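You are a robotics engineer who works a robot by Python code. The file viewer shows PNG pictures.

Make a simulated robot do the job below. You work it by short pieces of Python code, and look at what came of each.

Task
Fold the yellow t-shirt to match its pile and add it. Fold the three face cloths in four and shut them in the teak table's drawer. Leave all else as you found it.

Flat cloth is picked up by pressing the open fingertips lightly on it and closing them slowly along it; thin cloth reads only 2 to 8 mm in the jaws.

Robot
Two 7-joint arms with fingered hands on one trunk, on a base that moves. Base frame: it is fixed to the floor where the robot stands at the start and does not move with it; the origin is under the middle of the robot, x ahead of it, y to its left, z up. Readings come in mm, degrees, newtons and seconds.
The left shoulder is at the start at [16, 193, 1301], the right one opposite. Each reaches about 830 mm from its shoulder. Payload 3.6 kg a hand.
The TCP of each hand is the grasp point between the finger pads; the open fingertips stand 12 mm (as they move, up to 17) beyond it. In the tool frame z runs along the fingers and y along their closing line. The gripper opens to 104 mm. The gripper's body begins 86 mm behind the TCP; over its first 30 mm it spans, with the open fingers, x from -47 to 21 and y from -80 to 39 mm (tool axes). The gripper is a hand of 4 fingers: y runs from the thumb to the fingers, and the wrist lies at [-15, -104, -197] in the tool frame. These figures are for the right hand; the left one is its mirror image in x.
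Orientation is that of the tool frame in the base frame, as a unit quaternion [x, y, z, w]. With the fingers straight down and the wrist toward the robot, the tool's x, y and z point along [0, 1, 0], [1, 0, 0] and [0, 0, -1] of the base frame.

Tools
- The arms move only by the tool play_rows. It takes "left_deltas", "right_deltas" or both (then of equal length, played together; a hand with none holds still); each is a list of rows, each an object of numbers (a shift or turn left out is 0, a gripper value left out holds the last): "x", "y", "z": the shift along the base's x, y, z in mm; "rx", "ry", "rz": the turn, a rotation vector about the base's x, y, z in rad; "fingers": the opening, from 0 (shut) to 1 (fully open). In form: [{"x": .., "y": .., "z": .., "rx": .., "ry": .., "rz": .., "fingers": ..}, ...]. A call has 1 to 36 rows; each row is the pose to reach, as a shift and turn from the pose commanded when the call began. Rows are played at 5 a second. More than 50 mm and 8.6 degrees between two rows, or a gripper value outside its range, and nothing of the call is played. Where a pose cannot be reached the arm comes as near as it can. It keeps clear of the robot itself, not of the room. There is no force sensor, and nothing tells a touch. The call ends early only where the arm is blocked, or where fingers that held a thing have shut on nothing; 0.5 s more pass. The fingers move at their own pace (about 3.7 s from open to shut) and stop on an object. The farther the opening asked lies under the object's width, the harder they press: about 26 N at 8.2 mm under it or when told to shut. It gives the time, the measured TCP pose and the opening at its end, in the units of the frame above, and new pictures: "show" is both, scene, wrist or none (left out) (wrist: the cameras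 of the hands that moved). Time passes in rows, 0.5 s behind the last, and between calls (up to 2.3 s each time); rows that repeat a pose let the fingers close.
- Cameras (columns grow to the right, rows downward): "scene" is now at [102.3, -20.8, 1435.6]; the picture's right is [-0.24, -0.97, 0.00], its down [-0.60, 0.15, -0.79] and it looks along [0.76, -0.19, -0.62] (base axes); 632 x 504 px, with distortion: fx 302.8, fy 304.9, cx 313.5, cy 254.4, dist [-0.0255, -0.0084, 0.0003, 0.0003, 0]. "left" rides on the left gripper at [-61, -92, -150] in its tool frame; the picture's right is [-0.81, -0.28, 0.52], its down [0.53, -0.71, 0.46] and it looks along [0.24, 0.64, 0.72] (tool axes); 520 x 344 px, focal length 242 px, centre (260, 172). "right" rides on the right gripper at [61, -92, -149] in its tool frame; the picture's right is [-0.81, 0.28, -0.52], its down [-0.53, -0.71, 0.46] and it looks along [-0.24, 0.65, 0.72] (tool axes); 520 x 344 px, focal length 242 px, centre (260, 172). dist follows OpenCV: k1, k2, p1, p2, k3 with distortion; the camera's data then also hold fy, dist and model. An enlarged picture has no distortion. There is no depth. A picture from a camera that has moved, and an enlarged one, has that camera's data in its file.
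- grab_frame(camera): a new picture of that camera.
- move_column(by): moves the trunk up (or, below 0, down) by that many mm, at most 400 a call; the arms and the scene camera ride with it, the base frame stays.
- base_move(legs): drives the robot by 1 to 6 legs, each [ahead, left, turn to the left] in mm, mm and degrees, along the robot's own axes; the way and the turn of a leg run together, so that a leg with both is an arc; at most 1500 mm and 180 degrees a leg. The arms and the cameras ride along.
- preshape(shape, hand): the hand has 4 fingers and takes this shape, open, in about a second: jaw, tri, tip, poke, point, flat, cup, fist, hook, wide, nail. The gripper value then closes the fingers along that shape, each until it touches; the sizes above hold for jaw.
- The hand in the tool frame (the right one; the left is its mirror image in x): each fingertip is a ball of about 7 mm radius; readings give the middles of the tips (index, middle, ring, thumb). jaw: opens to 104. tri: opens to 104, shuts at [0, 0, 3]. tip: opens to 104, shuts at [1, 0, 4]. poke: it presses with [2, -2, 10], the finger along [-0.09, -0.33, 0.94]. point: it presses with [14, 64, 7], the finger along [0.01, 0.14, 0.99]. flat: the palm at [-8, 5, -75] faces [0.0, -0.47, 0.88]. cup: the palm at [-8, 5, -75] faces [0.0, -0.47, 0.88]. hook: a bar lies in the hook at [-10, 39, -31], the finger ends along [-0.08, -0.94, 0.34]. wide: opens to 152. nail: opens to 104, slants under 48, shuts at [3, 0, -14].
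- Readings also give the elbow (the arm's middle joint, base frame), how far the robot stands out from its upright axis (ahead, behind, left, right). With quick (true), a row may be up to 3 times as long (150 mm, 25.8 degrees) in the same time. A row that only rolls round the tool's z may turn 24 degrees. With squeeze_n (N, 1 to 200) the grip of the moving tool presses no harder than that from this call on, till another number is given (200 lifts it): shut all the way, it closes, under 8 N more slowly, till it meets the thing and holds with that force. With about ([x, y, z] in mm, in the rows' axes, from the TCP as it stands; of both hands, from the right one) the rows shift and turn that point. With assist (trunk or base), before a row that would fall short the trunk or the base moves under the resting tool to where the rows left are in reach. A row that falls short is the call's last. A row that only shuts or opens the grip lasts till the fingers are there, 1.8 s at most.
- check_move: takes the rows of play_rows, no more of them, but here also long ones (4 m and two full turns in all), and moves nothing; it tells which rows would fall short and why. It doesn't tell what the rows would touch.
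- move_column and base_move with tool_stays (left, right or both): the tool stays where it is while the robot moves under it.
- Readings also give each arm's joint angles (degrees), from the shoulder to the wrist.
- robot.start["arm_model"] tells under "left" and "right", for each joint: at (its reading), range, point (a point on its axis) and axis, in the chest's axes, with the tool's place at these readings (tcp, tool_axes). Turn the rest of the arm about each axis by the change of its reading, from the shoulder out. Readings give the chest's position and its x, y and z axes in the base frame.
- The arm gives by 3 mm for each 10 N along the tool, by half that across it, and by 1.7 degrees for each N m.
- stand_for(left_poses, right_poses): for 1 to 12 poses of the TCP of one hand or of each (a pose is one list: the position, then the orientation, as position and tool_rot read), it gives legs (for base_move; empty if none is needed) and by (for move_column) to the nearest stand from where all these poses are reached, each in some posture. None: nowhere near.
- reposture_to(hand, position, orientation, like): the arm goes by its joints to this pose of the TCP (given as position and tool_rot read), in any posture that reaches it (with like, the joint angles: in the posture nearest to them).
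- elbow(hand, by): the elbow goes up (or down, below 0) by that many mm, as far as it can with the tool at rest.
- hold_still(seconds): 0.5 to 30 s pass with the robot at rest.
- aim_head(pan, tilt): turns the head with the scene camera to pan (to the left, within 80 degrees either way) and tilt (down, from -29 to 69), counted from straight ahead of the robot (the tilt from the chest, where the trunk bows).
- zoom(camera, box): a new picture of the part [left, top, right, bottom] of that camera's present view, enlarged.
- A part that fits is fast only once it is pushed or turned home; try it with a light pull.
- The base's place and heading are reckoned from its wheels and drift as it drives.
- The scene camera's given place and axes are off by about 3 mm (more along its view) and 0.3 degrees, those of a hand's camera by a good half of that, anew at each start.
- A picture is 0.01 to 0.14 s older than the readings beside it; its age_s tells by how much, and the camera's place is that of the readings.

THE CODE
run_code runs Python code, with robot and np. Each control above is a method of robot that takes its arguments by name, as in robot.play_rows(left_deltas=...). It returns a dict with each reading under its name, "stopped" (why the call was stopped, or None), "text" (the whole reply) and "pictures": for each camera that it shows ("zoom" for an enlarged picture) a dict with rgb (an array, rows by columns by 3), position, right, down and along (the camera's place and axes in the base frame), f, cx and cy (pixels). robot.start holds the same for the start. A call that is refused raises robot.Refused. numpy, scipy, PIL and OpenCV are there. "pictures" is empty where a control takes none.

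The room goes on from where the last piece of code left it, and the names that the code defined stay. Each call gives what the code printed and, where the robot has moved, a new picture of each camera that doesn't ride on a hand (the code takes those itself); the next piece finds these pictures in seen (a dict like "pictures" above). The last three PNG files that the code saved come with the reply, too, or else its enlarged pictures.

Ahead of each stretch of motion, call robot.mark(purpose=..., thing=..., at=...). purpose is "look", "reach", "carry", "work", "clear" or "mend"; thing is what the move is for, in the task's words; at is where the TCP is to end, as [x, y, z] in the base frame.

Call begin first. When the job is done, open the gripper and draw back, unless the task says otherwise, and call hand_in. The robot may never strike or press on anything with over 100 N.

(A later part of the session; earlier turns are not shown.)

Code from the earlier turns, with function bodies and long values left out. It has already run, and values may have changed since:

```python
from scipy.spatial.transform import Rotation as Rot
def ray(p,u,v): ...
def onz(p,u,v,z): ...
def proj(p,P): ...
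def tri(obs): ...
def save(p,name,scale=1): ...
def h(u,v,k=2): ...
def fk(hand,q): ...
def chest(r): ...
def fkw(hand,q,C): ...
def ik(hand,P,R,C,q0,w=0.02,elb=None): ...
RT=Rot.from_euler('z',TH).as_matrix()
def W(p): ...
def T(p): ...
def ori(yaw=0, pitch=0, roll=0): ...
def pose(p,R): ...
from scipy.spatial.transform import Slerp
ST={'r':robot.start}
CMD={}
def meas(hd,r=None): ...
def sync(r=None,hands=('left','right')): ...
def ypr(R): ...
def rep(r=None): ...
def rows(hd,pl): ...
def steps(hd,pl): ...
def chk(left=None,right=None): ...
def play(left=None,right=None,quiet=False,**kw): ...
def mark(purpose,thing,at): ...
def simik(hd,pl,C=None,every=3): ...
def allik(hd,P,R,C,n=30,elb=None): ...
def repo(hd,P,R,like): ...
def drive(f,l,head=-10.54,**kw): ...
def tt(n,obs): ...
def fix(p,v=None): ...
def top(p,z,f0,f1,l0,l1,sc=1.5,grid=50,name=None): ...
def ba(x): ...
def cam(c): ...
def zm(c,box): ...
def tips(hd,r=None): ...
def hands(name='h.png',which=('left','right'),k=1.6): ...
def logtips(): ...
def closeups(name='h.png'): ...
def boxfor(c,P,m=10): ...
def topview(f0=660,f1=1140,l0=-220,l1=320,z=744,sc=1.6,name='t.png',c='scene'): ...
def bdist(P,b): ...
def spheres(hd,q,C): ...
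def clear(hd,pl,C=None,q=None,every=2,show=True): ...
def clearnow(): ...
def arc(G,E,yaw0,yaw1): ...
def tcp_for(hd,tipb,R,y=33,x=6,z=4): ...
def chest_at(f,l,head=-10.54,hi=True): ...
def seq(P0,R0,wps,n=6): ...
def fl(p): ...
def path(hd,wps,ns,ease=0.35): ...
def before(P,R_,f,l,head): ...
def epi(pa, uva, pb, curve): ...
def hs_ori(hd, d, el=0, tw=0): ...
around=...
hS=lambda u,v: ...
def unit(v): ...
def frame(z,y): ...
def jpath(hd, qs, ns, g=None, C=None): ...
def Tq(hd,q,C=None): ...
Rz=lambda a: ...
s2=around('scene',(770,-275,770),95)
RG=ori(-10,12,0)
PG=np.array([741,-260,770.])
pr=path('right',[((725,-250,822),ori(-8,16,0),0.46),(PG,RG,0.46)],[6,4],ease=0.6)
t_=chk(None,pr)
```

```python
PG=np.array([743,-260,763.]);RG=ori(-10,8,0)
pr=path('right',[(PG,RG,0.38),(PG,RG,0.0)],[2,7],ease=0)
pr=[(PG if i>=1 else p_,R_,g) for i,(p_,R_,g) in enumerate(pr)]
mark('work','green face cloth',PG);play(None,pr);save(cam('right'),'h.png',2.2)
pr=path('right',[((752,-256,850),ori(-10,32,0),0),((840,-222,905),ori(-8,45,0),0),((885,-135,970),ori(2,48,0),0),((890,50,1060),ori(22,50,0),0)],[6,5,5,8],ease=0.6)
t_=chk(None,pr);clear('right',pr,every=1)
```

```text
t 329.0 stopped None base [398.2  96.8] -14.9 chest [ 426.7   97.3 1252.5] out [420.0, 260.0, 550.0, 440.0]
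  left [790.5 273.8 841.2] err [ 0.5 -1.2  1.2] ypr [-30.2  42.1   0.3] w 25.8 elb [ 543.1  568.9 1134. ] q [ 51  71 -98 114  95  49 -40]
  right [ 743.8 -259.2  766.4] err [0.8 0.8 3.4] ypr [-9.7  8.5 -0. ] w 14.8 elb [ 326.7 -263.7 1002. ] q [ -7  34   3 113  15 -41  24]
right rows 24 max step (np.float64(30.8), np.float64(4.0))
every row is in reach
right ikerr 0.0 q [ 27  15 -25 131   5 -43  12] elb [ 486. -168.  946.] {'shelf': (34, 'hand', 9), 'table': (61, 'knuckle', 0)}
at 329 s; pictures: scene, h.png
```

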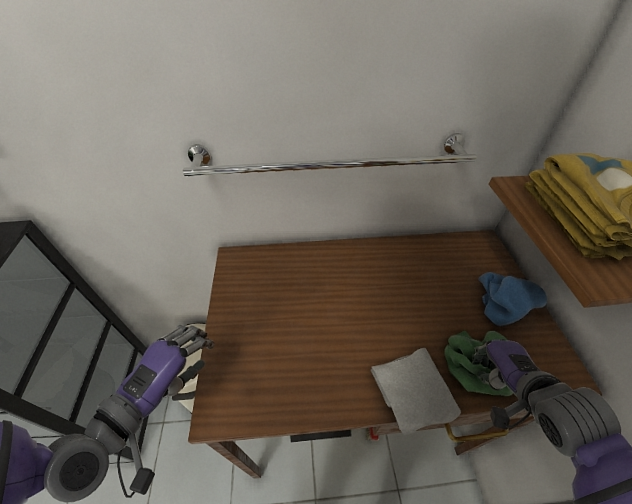

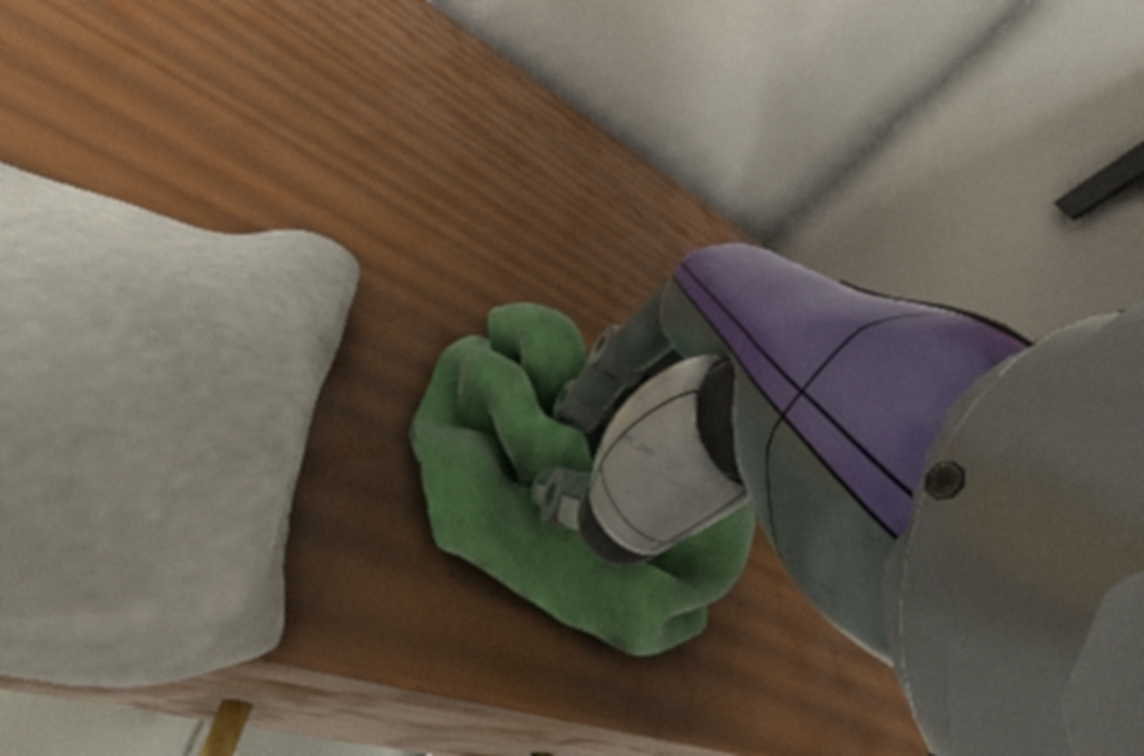

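```python
mark('carry','green face cloth',pr[-1][0]);play(None,pr);hands()
```

```text
t 334.4 stopped None base [398.2  96.8] -14.9 chest [ 427.    96.9 1252.3] out [520.0, 260.0, 550.0, 330.0]
  left [790.7 273.6 841.3] err [ 0.7 -1.4  1.3] ypr [-30.2  42.1   0.3] w 25.8 elb [ 543.1  568.9 1134. ] q [ 51  71 -98 114  95  49 -40]
  right [ 889.6   50.7 1060.5] err [-0.4  0.7  0.5] ypr [21.9 50.1  0.1] w 9.9 elb [ 487.9 -172.7  947. ] q [ 27  16 -25 132   4 -43  14]
at 334 s; pictures: scene, h.png
```

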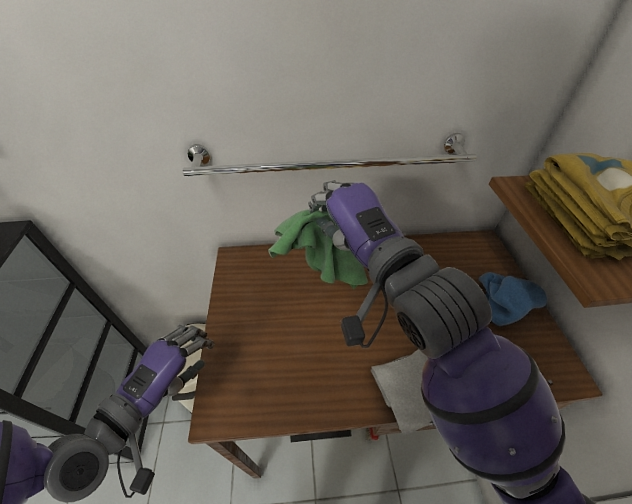

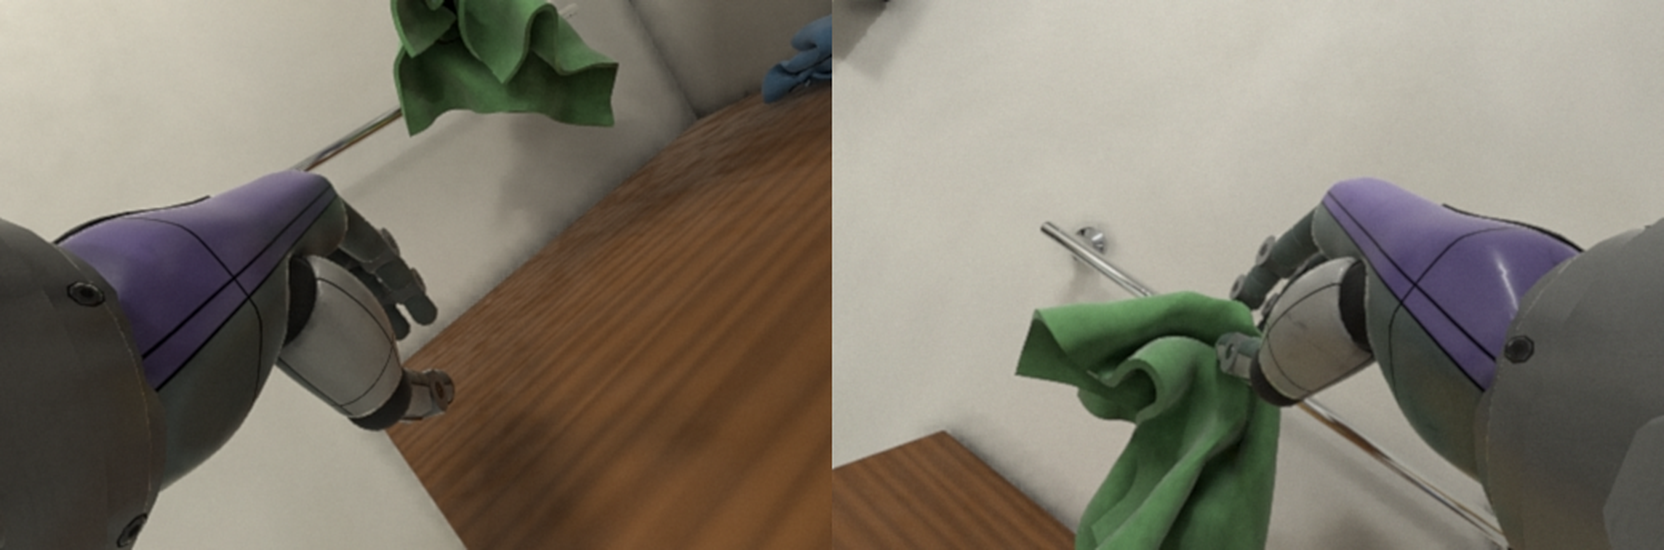

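```python
s2=around('scene',(895,50,965),125);l2=around('left',(895,50,965),115);save(s2,'s.png',2);save(l2,'h.png',2.4)
```

```text
at 336 s; pictures: s.png, h.png
```

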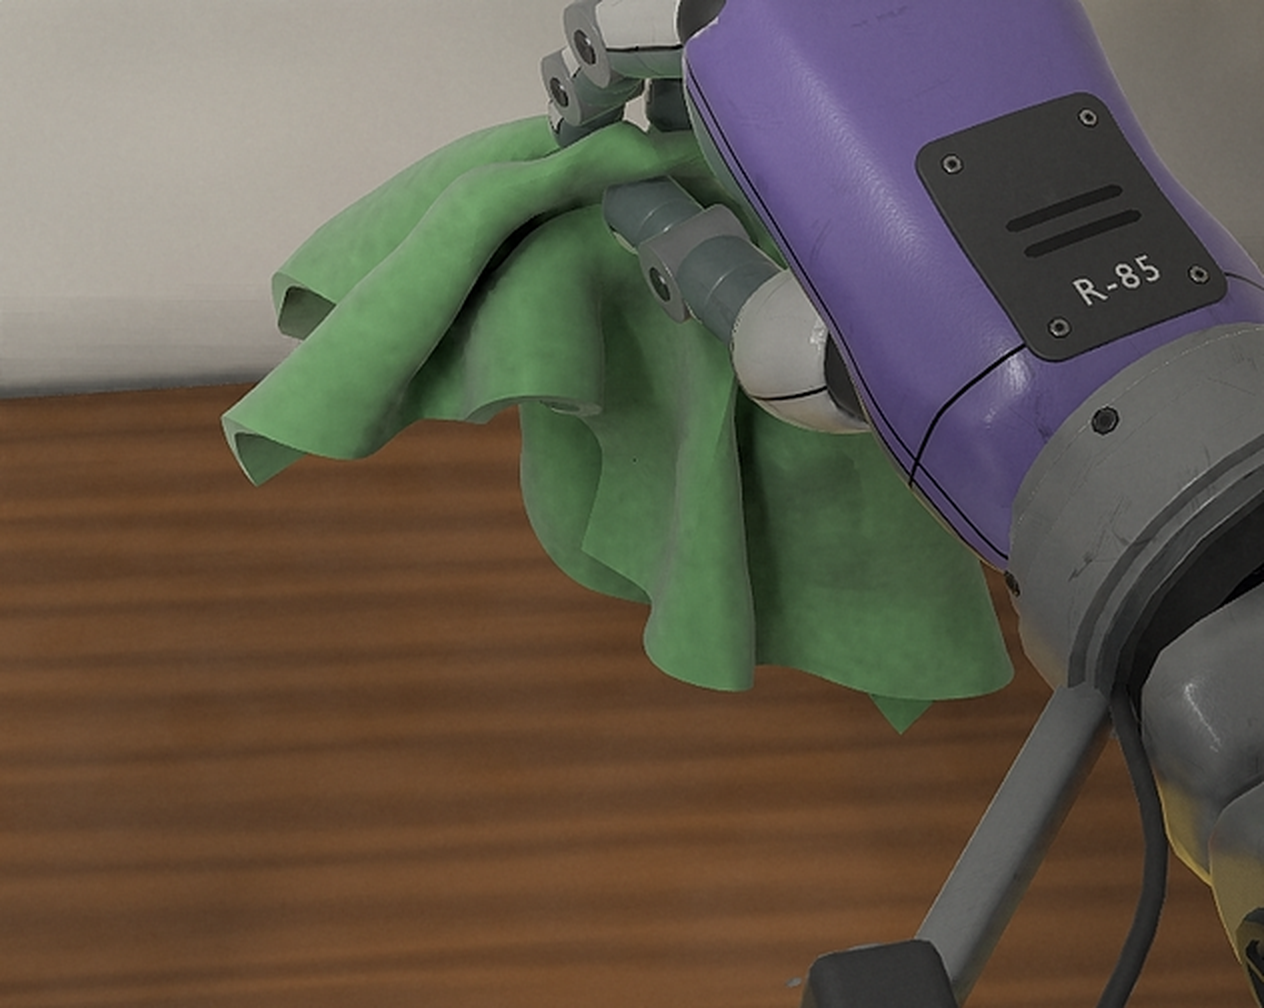

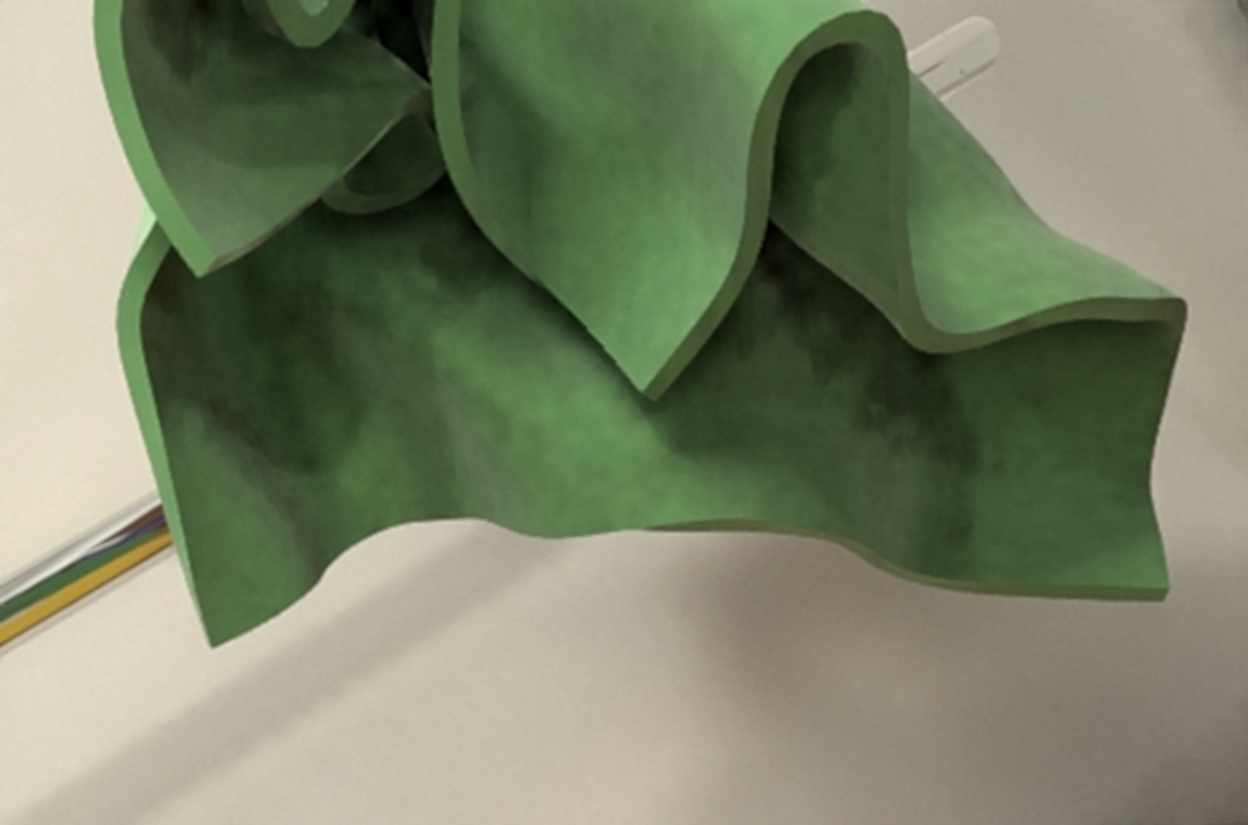

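```python
r2=zm('right',[90,170,290,344]);save(r2,'h.png',2.4)
c1=tt('c1',[(s2,*h(257,485)),(l2,*h(203,270,2.4))]);c2=tt('c2',[(s2,*h(585,552)),(l2,*h(648,393,2.4))]);c3=tt('c3',[(s2,*h(902,733)),(l2,*h(1166,595,2.4))])
e=[h(u,v,2.4) for u,v in [(203,270),(160,205),(125,120),(108,50),(105,0)]]
for uv in [(245,462),(232,438),(224,420)]: print('c1a',epi(s2,h(*uv),l2,e))
e=[h(u,v,2.4) for u,v in [(203,272),(260,243),(330,190),(390,125),(425,90)]]
for uv in [(280,470),(305,457)]: print('c1b',epi(s2,h(*uv),l2,e))
e=[h(u,v,2.4) for u,v in [(645,390),(590,325),(530,275),(475,210),(448,130),(445,0)]]
for uv in [(592,520),(600,480),(598,440)]: print('c2a',epi(s2,h(*uv),l2,e))
e=[h(u,v,2.4) for u,v in [(650,393),(700,335),(745,260),(762,150),(790,60),(860,25)]]
for uv in [(620,570),(648,598),(645,640),(680,683)]: print('c2b',epi(s2,h(*uv),l2,e))
```

```text
c1 [878.1 134.7 992.5] [1.7 1.7]
c2 [894.2  63.9 944.2] [0.6 0.6]
c3 [898.4 -18.4 859.1] [1. 1.]
c1a (array([880.1, 135.3, 996.3]), 0.0)
c1a (array([ 876.7,  136.7, 1007.4]), 0.0)
c1a (array([ 868.5,  136.5, 1021.4]), 0.0)
c1b (array([880. , 128.4, 993.3]), 0.0)
c1b (array([882.4, 123. , 994.2]), 0.1)
c2a (array([898.9,  61.4, 949.2]), 0.0)
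c2a (array([903.1,  59.3, 958.2]), 0.0)
c2a (array([906.2,  59.5, 968.2]), 0.0)
c2b (array([885.8,  56.1, 946.5]), 0.0)
c2b (array([873.9,  51. , 950.6]), 0.0)
c2b (array([854.4,  53.6, 960.7]), 0.0)
c2b (array([840.1,  47.7, 963.8]), 0.0)
at 336 s; pictures: h.png
```

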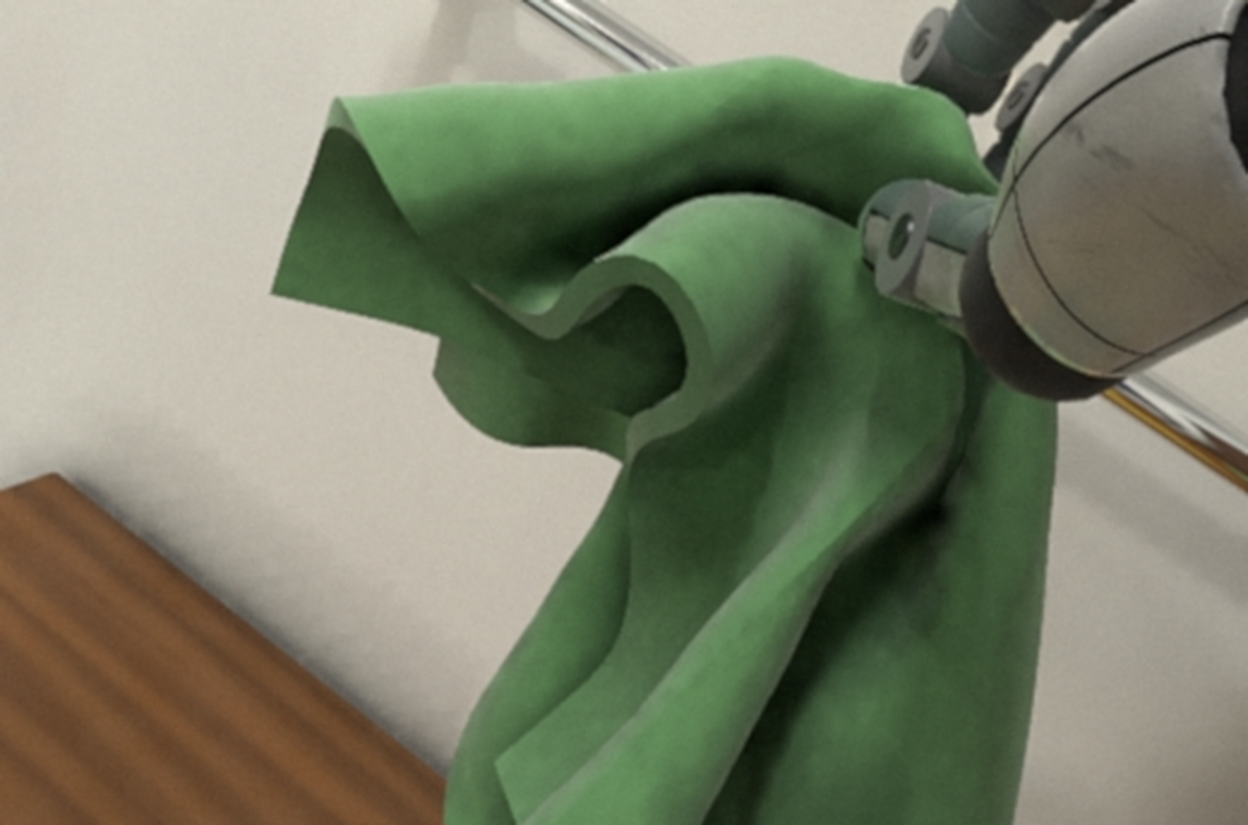

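```python
c1=tt('c1',[(s2,*h(257,485)),(l2,*h(203,270,2.4)),(r2,*h(273,293,2.4))])
rd=tt('ridge',[(s2,*h(222,418)),(r2,*h(337,98,2.4))])
e=[h(u,v,2.4) for u,v in [(345,105),(375,170),(410,230),(470,285),(545,325),(600,270)]]
for uv in [(260,437),(310,452),(360,457),(390,440),(412,420)]: print('near',epi(s2,h(*uv),r2,e))
e=[h(u,v,2.4) for u,v in [(273,293),(360,315),(437,335)]]
for uv in [(260,243),(330,190),(390,125)]: print('bottom',epi(l2,h(*uv,2.4),r2,e))
print('lobe2',tt('l2',[(s2,*h(298,339)),(l2,*h(365,210,2.4))]))
```

```text
c1 [878.6 134.4 993.1] [2.  1.6 0.9]
ridge [ 862.2  134.9 1029.9] [1.2 1.2]
near (array([ 853. ,  127.5, 1033.3]), 0.7)
near (array([ 848.8,  118.7, 1032.1]), 0.0)
near (array([ 852.7,  109.7, 1025.6]), 0.0)
near (array([ 860.8,  104.1, 1021.1]), 0.0)
near (array([ 868.8,   99.8, 1018. ]), 0.1)
bottom (array([889.1, 117.9, 996.8]), 0.0)
bottom (array([883.6, 107.5, 999. ]), 3.2)
bottom (array([ 872.8,  101.8, 1001.3]), 6.4)
l2 [ 895.7  110.4 1001.3] [16.5 16.5]
lobe2 [ 895.7  110.4 1001.3]
at 336 s; pictures: none, as the robot has not moved
```

```python
e1=unit(rd-c1);e2=unit(np.array([889.1,117.9,996.8])-c1);nn=unit(np.cross(e1,e2))
PB=c1+19*e1+21*e2;y_=unit((0.82,0.53,0.2));z_=unit(np.array([0.42,-0.82,0.36]));z_=unit(z_-y_*(z_@y_));RB=frame(z_,y_);zz=z_
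print(PB,nn,zz,np.degrees(np.arccos(nn@y_)))
pl=path('left',[(PB-zz*60,RB,0.22)],[14]);chk(pl);simik('left',pl)
C=chest(ST['r'])
for seed in ([5,5,-10,110,60,-20,20],[5,5,-10,110,-60,20,120],[5,5,-10,110,120,20,-40],[5,5,-10,110,0,-20,90]):
    q,e,pts=ik('left',W(PB-zz*60),RT@RB,C,seed);print(q.round(),round(e,1),T(pts[3]))
```

```text
[ 881.9  117.2 1014.4] [0.8 0.6 0.3] [ 0.4 -0.8  0.4] 8.418939748206643
left rows 14 max step (np.float64(16.6), np.float64(7.0))
every row is in reach
0 [ 52.  71. -98. 112.  90.  50. -29.] 0.0 elb [ 544.6  567.9 1134. ]
3 [ 53.  69. -98. 108.  82.  54.  -3.] 0.0 elb [ 554.4  561.2 1125.5]
6 [ 55.  64. -97. 106.  80.  60.  16.] 0.0 elb [ 568.5  548.1 1109.3]
9 [ 55.  58. -95. 104.  82.  66.  32.] 0.0 elb [ 584.   527.8 1087. ]
12 [ 54.  50. -92. 102.  85.  72.  45.] 0.0 elb [ 597.5  500.1 1060.7]
13 [ 53.  48. -91. 101.  86.  74.  50.] 0.0 elb [ 600.8  489.5 1051.6]
[ 13.  29. -30. 101.  43.  38.  69.] 0.0 [458.8 426.9 964.8]
[  5.  -4.   3. 101. -37.  35. 132.] 0.0 [403.5 274.  937.5]
[  5.  -4.   3. 101. 143. -36. -48.] 0.0 [403.5 272.3 937.6]
[  6.  13. -12. 101.   3.  30. 100.] 0.0 [417.3 354.1 942.2]
at 336 s; pictures: scene
```

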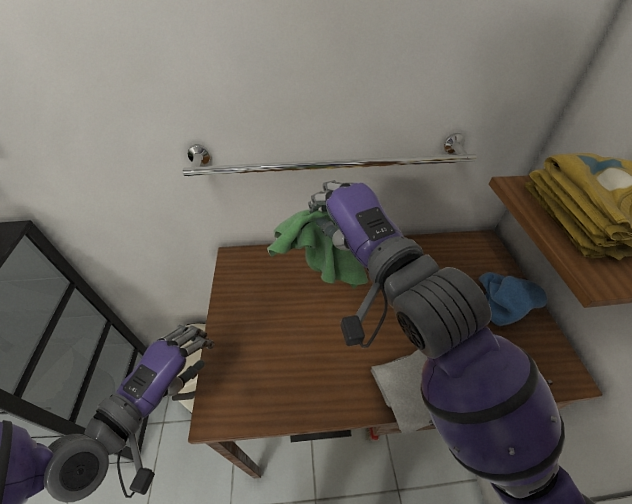

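```python
pl=path('left',[((825,225,945),Slerp([0,1],Rot.from_matrix(np.array([CMD['left'][1],RB])))(0.6).as_matrix(),0.22),(PB-zz*55,RB,0.21)],[8,6],ease=0.6)
mark('reach','green face cloth',PB);play(pl)
s2=around('scene',PB,70);l2=around('left',PB,42);r2=around('right',PB,45)
save(s2,'s.png',1.6);save(l2,'h.png',2);save(r2,'t.png',2)
```

```text
t 339.5 stopped None base [398.2  96.8] -14.9 chest [ 426.7   97.2 1252.6] out [520.0, 260.0, 470.0, 330.0]
  left [858.5 161.6 995.3] err [ 0.8 -0.7  1.2] ypr [  33.1   11.6 -112.2] w 23.2 elb [ 606.3  486.1 1053. ] q [ 55  47 -92 101  87  74  49]
  right [ 889.7   51.  1060.3] err [-0.3  1.   0.3] ypr [21.8 50.2  0.2] w 9.9 elb [ 487.9 -172.7  947. ] q [ 27  16 -25 131   4 -43  14]
at 340 s; pictures: scene, s.png, h.png, t.png
```

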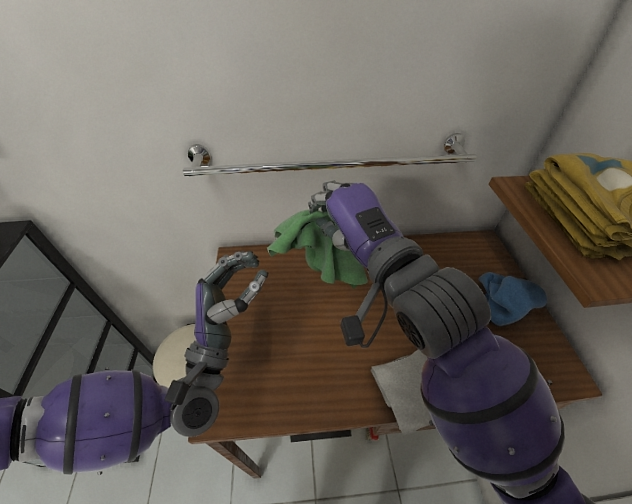

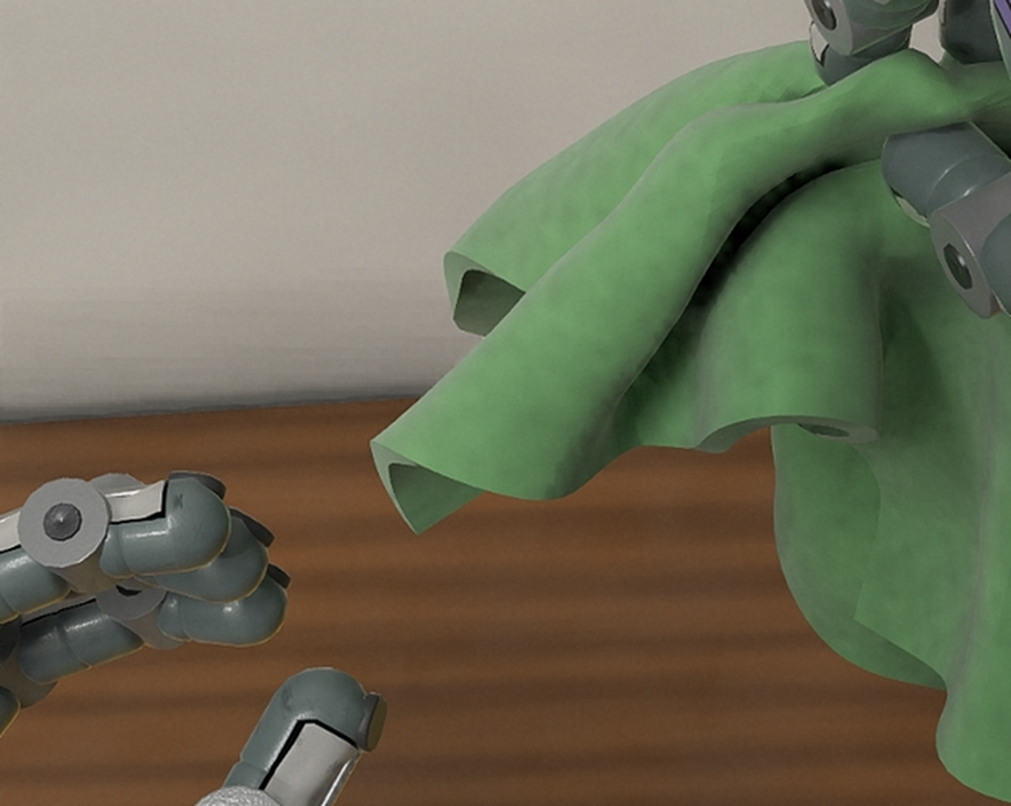

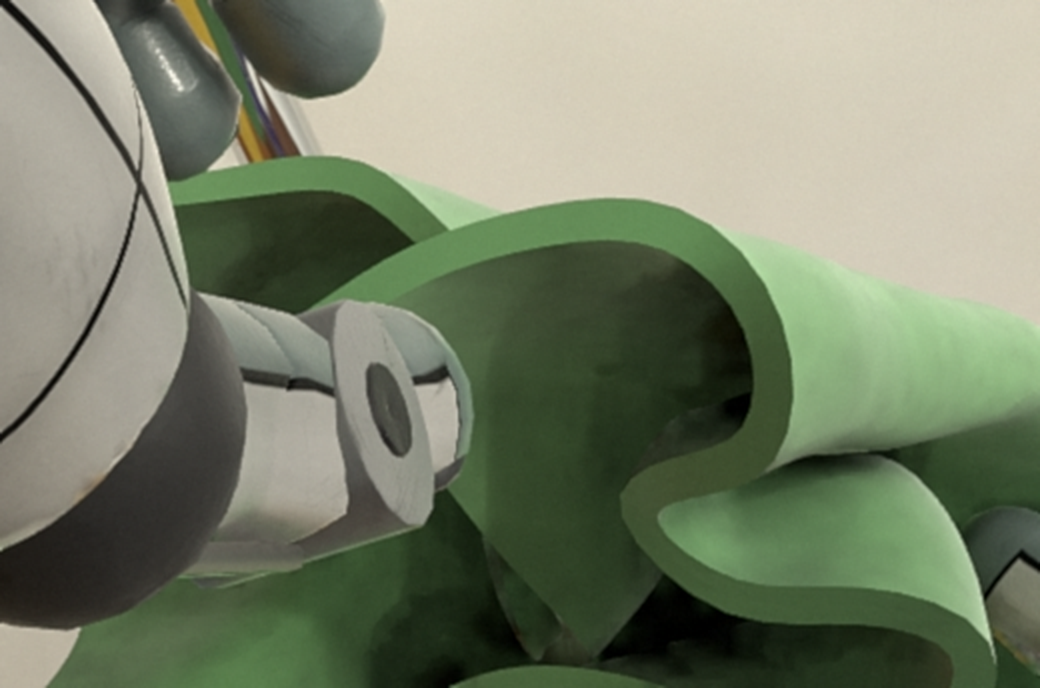

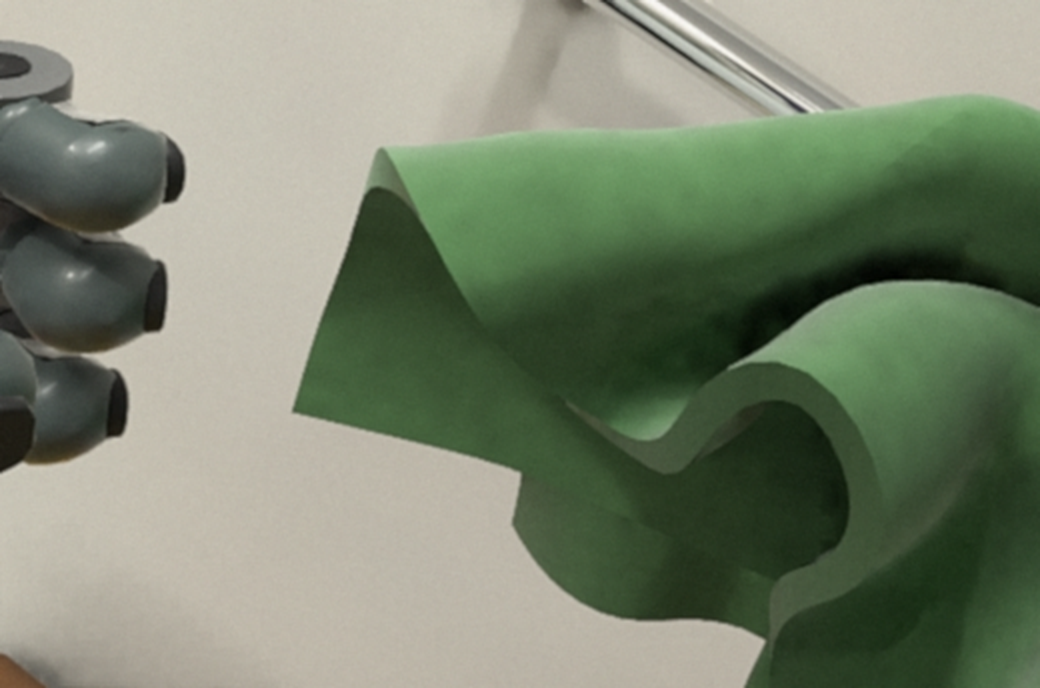

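```python
print(tt('c1',[(s2,*h(417,533,1.6)),(r2,*h(294,411))]))
play(path('left',[(PB,RB,0.21)],[5],ease=0.6))
s2=around('scene',PB,70);l2=around('left',PB,42);r2=around('right',PB,45)
save(s2,'s.png',1.3);save(np.hstack([l2['rgb'],r2['rgb']]),'h.png',1.5)
```

```text
c1 [875.2 133.1 995.5] [0.6 0.6]
[875.2 133.1 995.5]
t 341.3 stopped None base [398.2  96.8] -14.9 chest [ 426.9   97.  1252.6] out [520.0, 260.0, 440.0, 330.0]
  left [ 882.9  116.3 1014.9] err [ 1.  -1.   0.5] ypr [  33.    11.8 -112.2] w 23.2 elb [ 625.7  458.2 1042. ] q [ 57  41 -89 100  92  70  43]
  right [ 889.8   50.8 1060.4] err [-0.2  0.8  0.4] ypr [21.8 50.2  0.2] w 9.9 elb [ 487.9 -172.7  947. ] q [ 27  16 -25 131   4 -43  14]
at 341 s; pictures: scene, s.png, h.png
```

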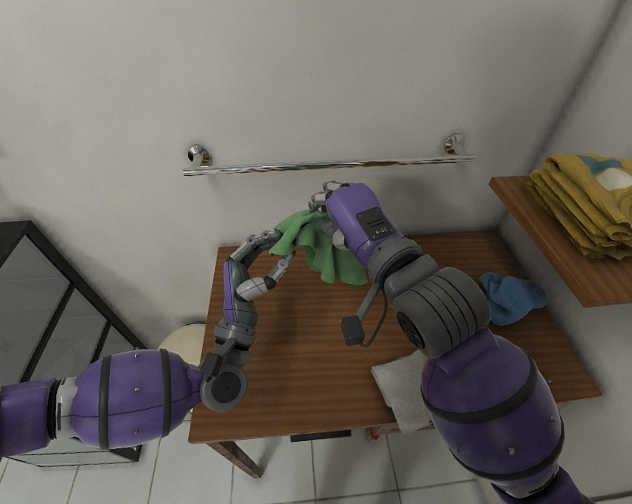

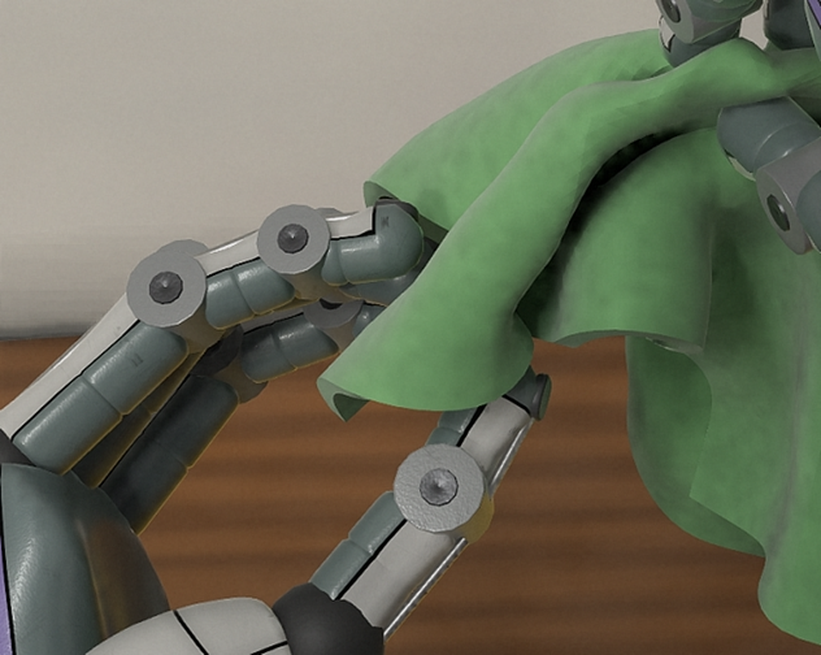

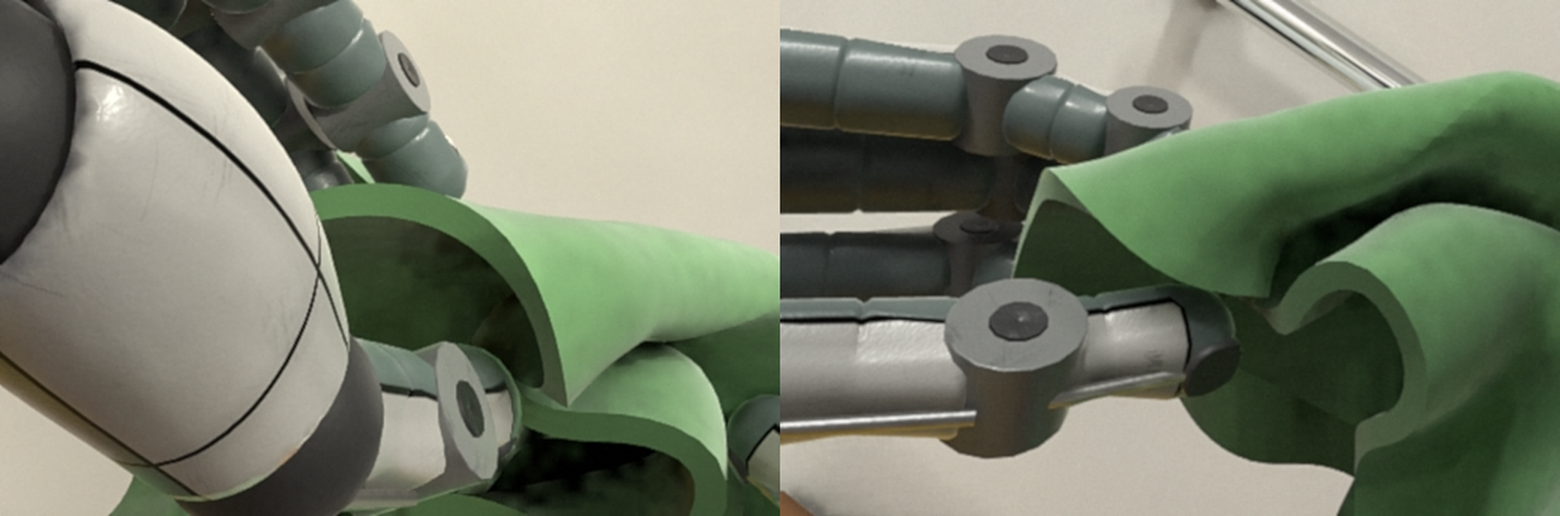

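```python
PB2=PB-zz*4
mark('work','green face cloth',PB2);play([(PB2,RB,0.16),(PB2,RB,0.0)])
s2=around('scene',PB,70);l2=around('left',PB,42);r2=around('right',PB,45)
save(s2,'s.png',1.3);save(np.hstack([l2['rgb'],r2['rgb']]),'h.png',1.5)
```

```text
t 343.5 stopped None base [398.2  96.8] -14.9 chest [ 426.9   97.  1252.6] out [520.0, 260.0, 440.0, 330.0]
  left [ 881.   119.1 1014.1] err [ 0.8 -1.5  1.2] ypr [  33.    11.8 -112.2] w 0.0 elb [ 624.2  461.  1043. ] q [ 57  42 -89 100  91  70  43]
  right [ 889.7   50.8 1060.4] err [-0.3  0.8  0.4] ypr [21.8 50.2  0.2] w 9.9 elb [ 487.9 -172.7  947. ] q [ 27  16 -25 131   4 -43  14]
at 344 s; pictures: scene, s.png, h.png
```

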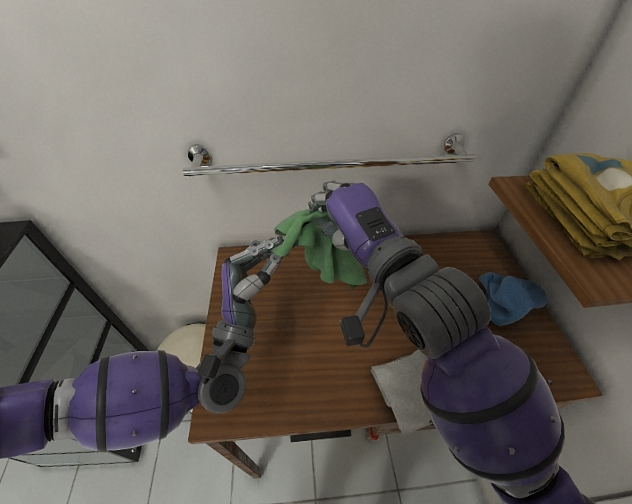

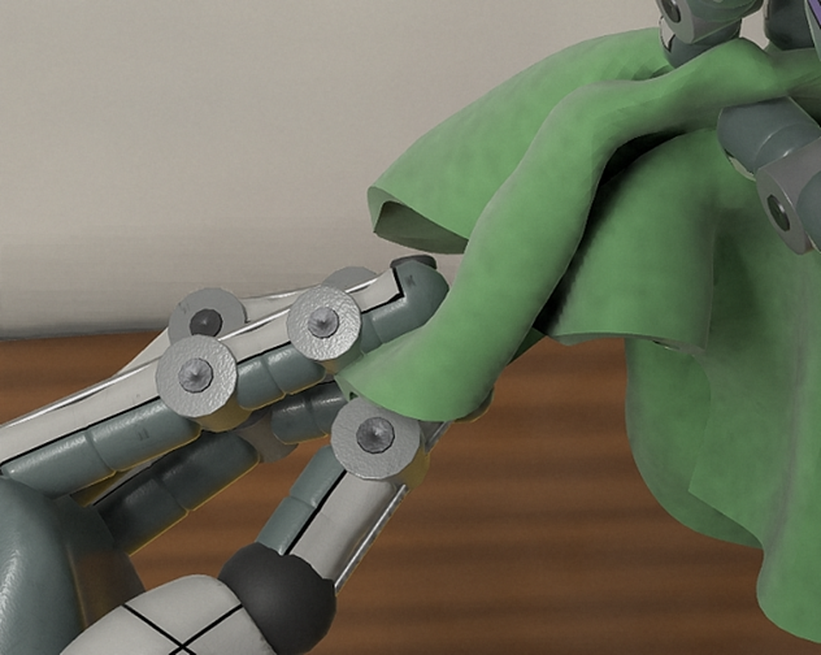

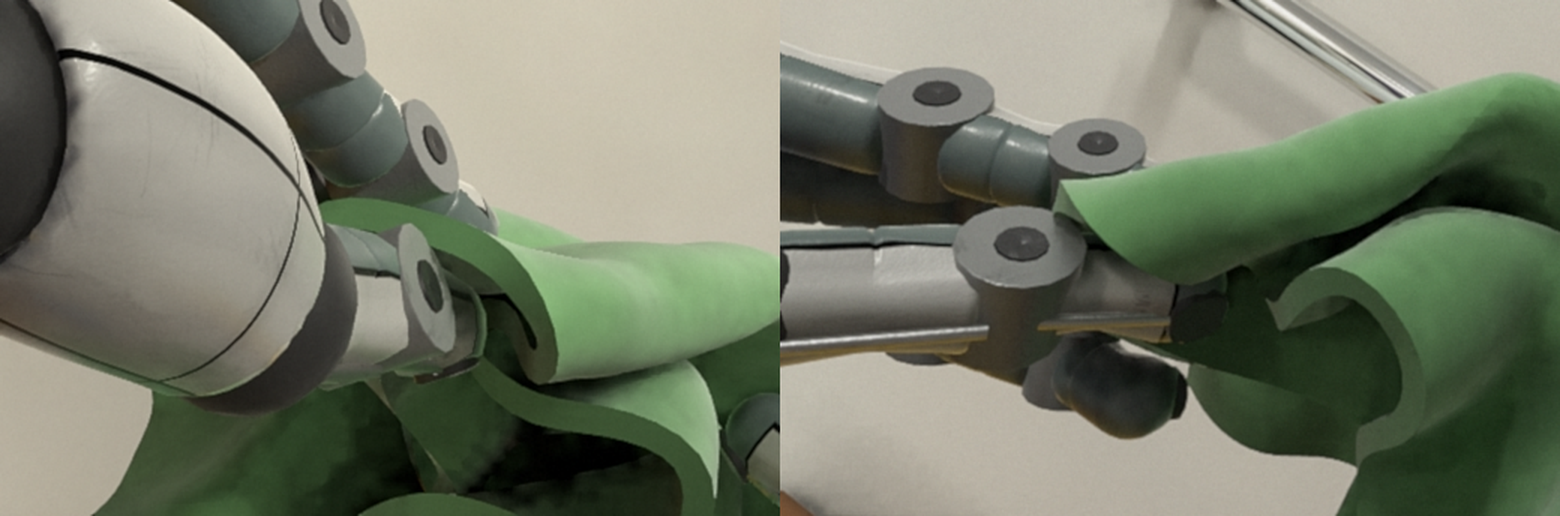

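```python
RL2=ori(-55,45,-12);sl=Slerp([0,1],Rot.from_matrix(np.array([RB,RL2])));print(np.degrees(Rot.from_matrix(RL2@RB.T).magnitude()))
pl=path('left',[((882,126,1028),sl(0.25).as_matrix(),0),((888,150,1105),RL2,0)],[6,12],ease=0.8)
pr=path('right',[((885,42,1056),None,0.36),((850,-25,1020),ori(18,46,5),0.36),((815,-35,925),ori(14,38,22),0.26)],[6,6,6],ease=0.7)
print([round(float(np.linalg.norm(a[0]-b[0]))) for a,b in zip(pl,pr)])
t_=chk(pl,pr);clear('right',pr);clear('left',pl)
if 'every row' in t_:
    mark('work','green face cloth',pl[-1][0]);play(pl,pr);hands()
```

```text
91.9314300515681
[85, 85, 86, 86, 87, 89, 94, 106, 123, 143, 161, 175, 188, 205, 224, 243, 259, 268]
left rows 18 max step (np.float64(8.9), np.float64(5.7))
right rows 18 max step (np.float64(21.5), np.float64(2.8))
every row is in reach
right ikerr 0.0 q [  9  45 -21 123  32 -14  21] elb [ 399. -308. 1017.] {}
left ikerr 0.0 q [ 119   67 -116  116   36   15   55] elb [ 626.  553. 1255.] {}
t 348.6 stopped None base [398.2  96.8] -14.9 chest [ 426.7   97.1 1252.6] out [530.0, 260.0, 540.0, 480.0]
  left [ 888.3  149.6 1105.9] err [ 0.3 -0.4  0.9] ypr [-55.1  44.8 -12.1] w 0.0 elb [ 626.4  552.9 1254. ] q [ 118   67 -115  116   33   15   58]
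  right [814.8 -34.2 925.9] err [-0.2  0.8  0.9] ypr [14.  38.2 21.9] w 28.1 elb [ 396.6 -305.6 1015. ] q [  9  44 -20 124  32 -14  20]
at 349 s; pictures: scene, h.png
```

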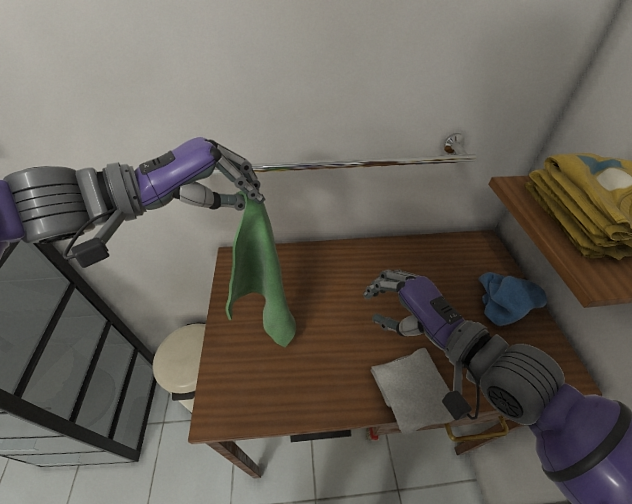

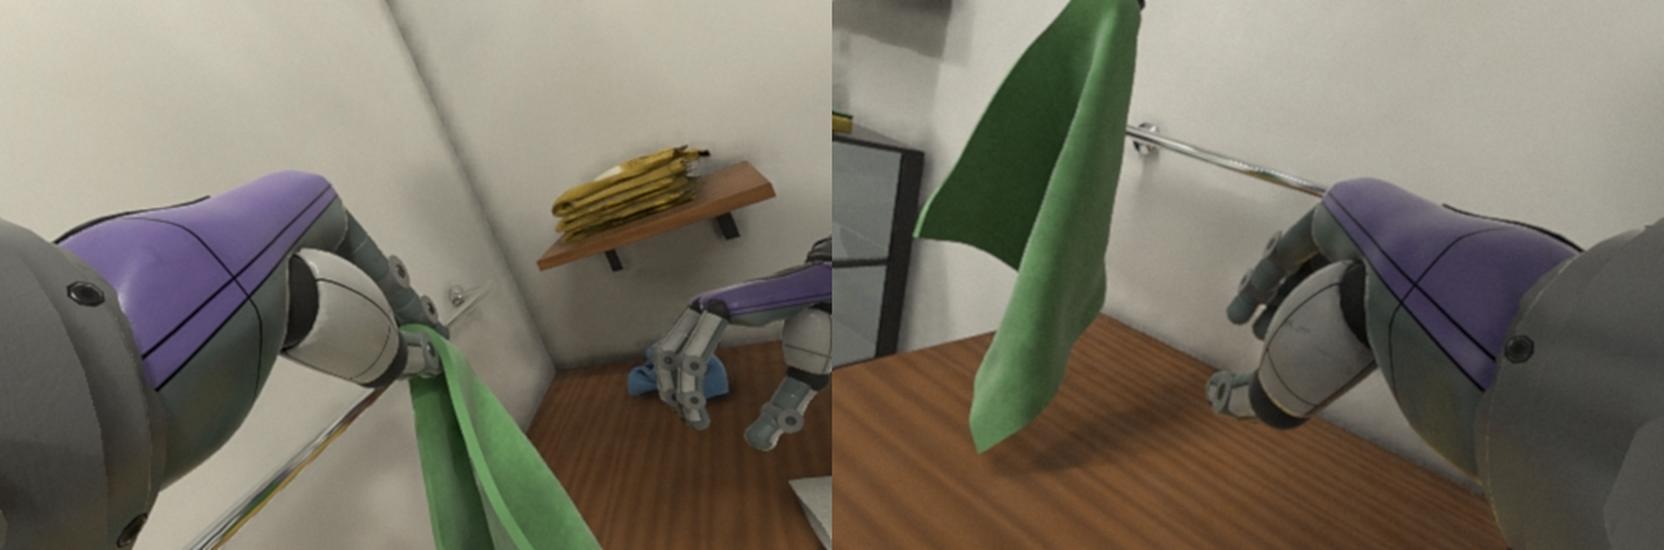

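```python
s2=around('scene',(890,140,900),135);r2=around('right',(890,140,890),125);save(s2,'s.png',2);save(r2,'h.png',2.4)
```

```text
at 350 s; pictures: s.png, h.png
```

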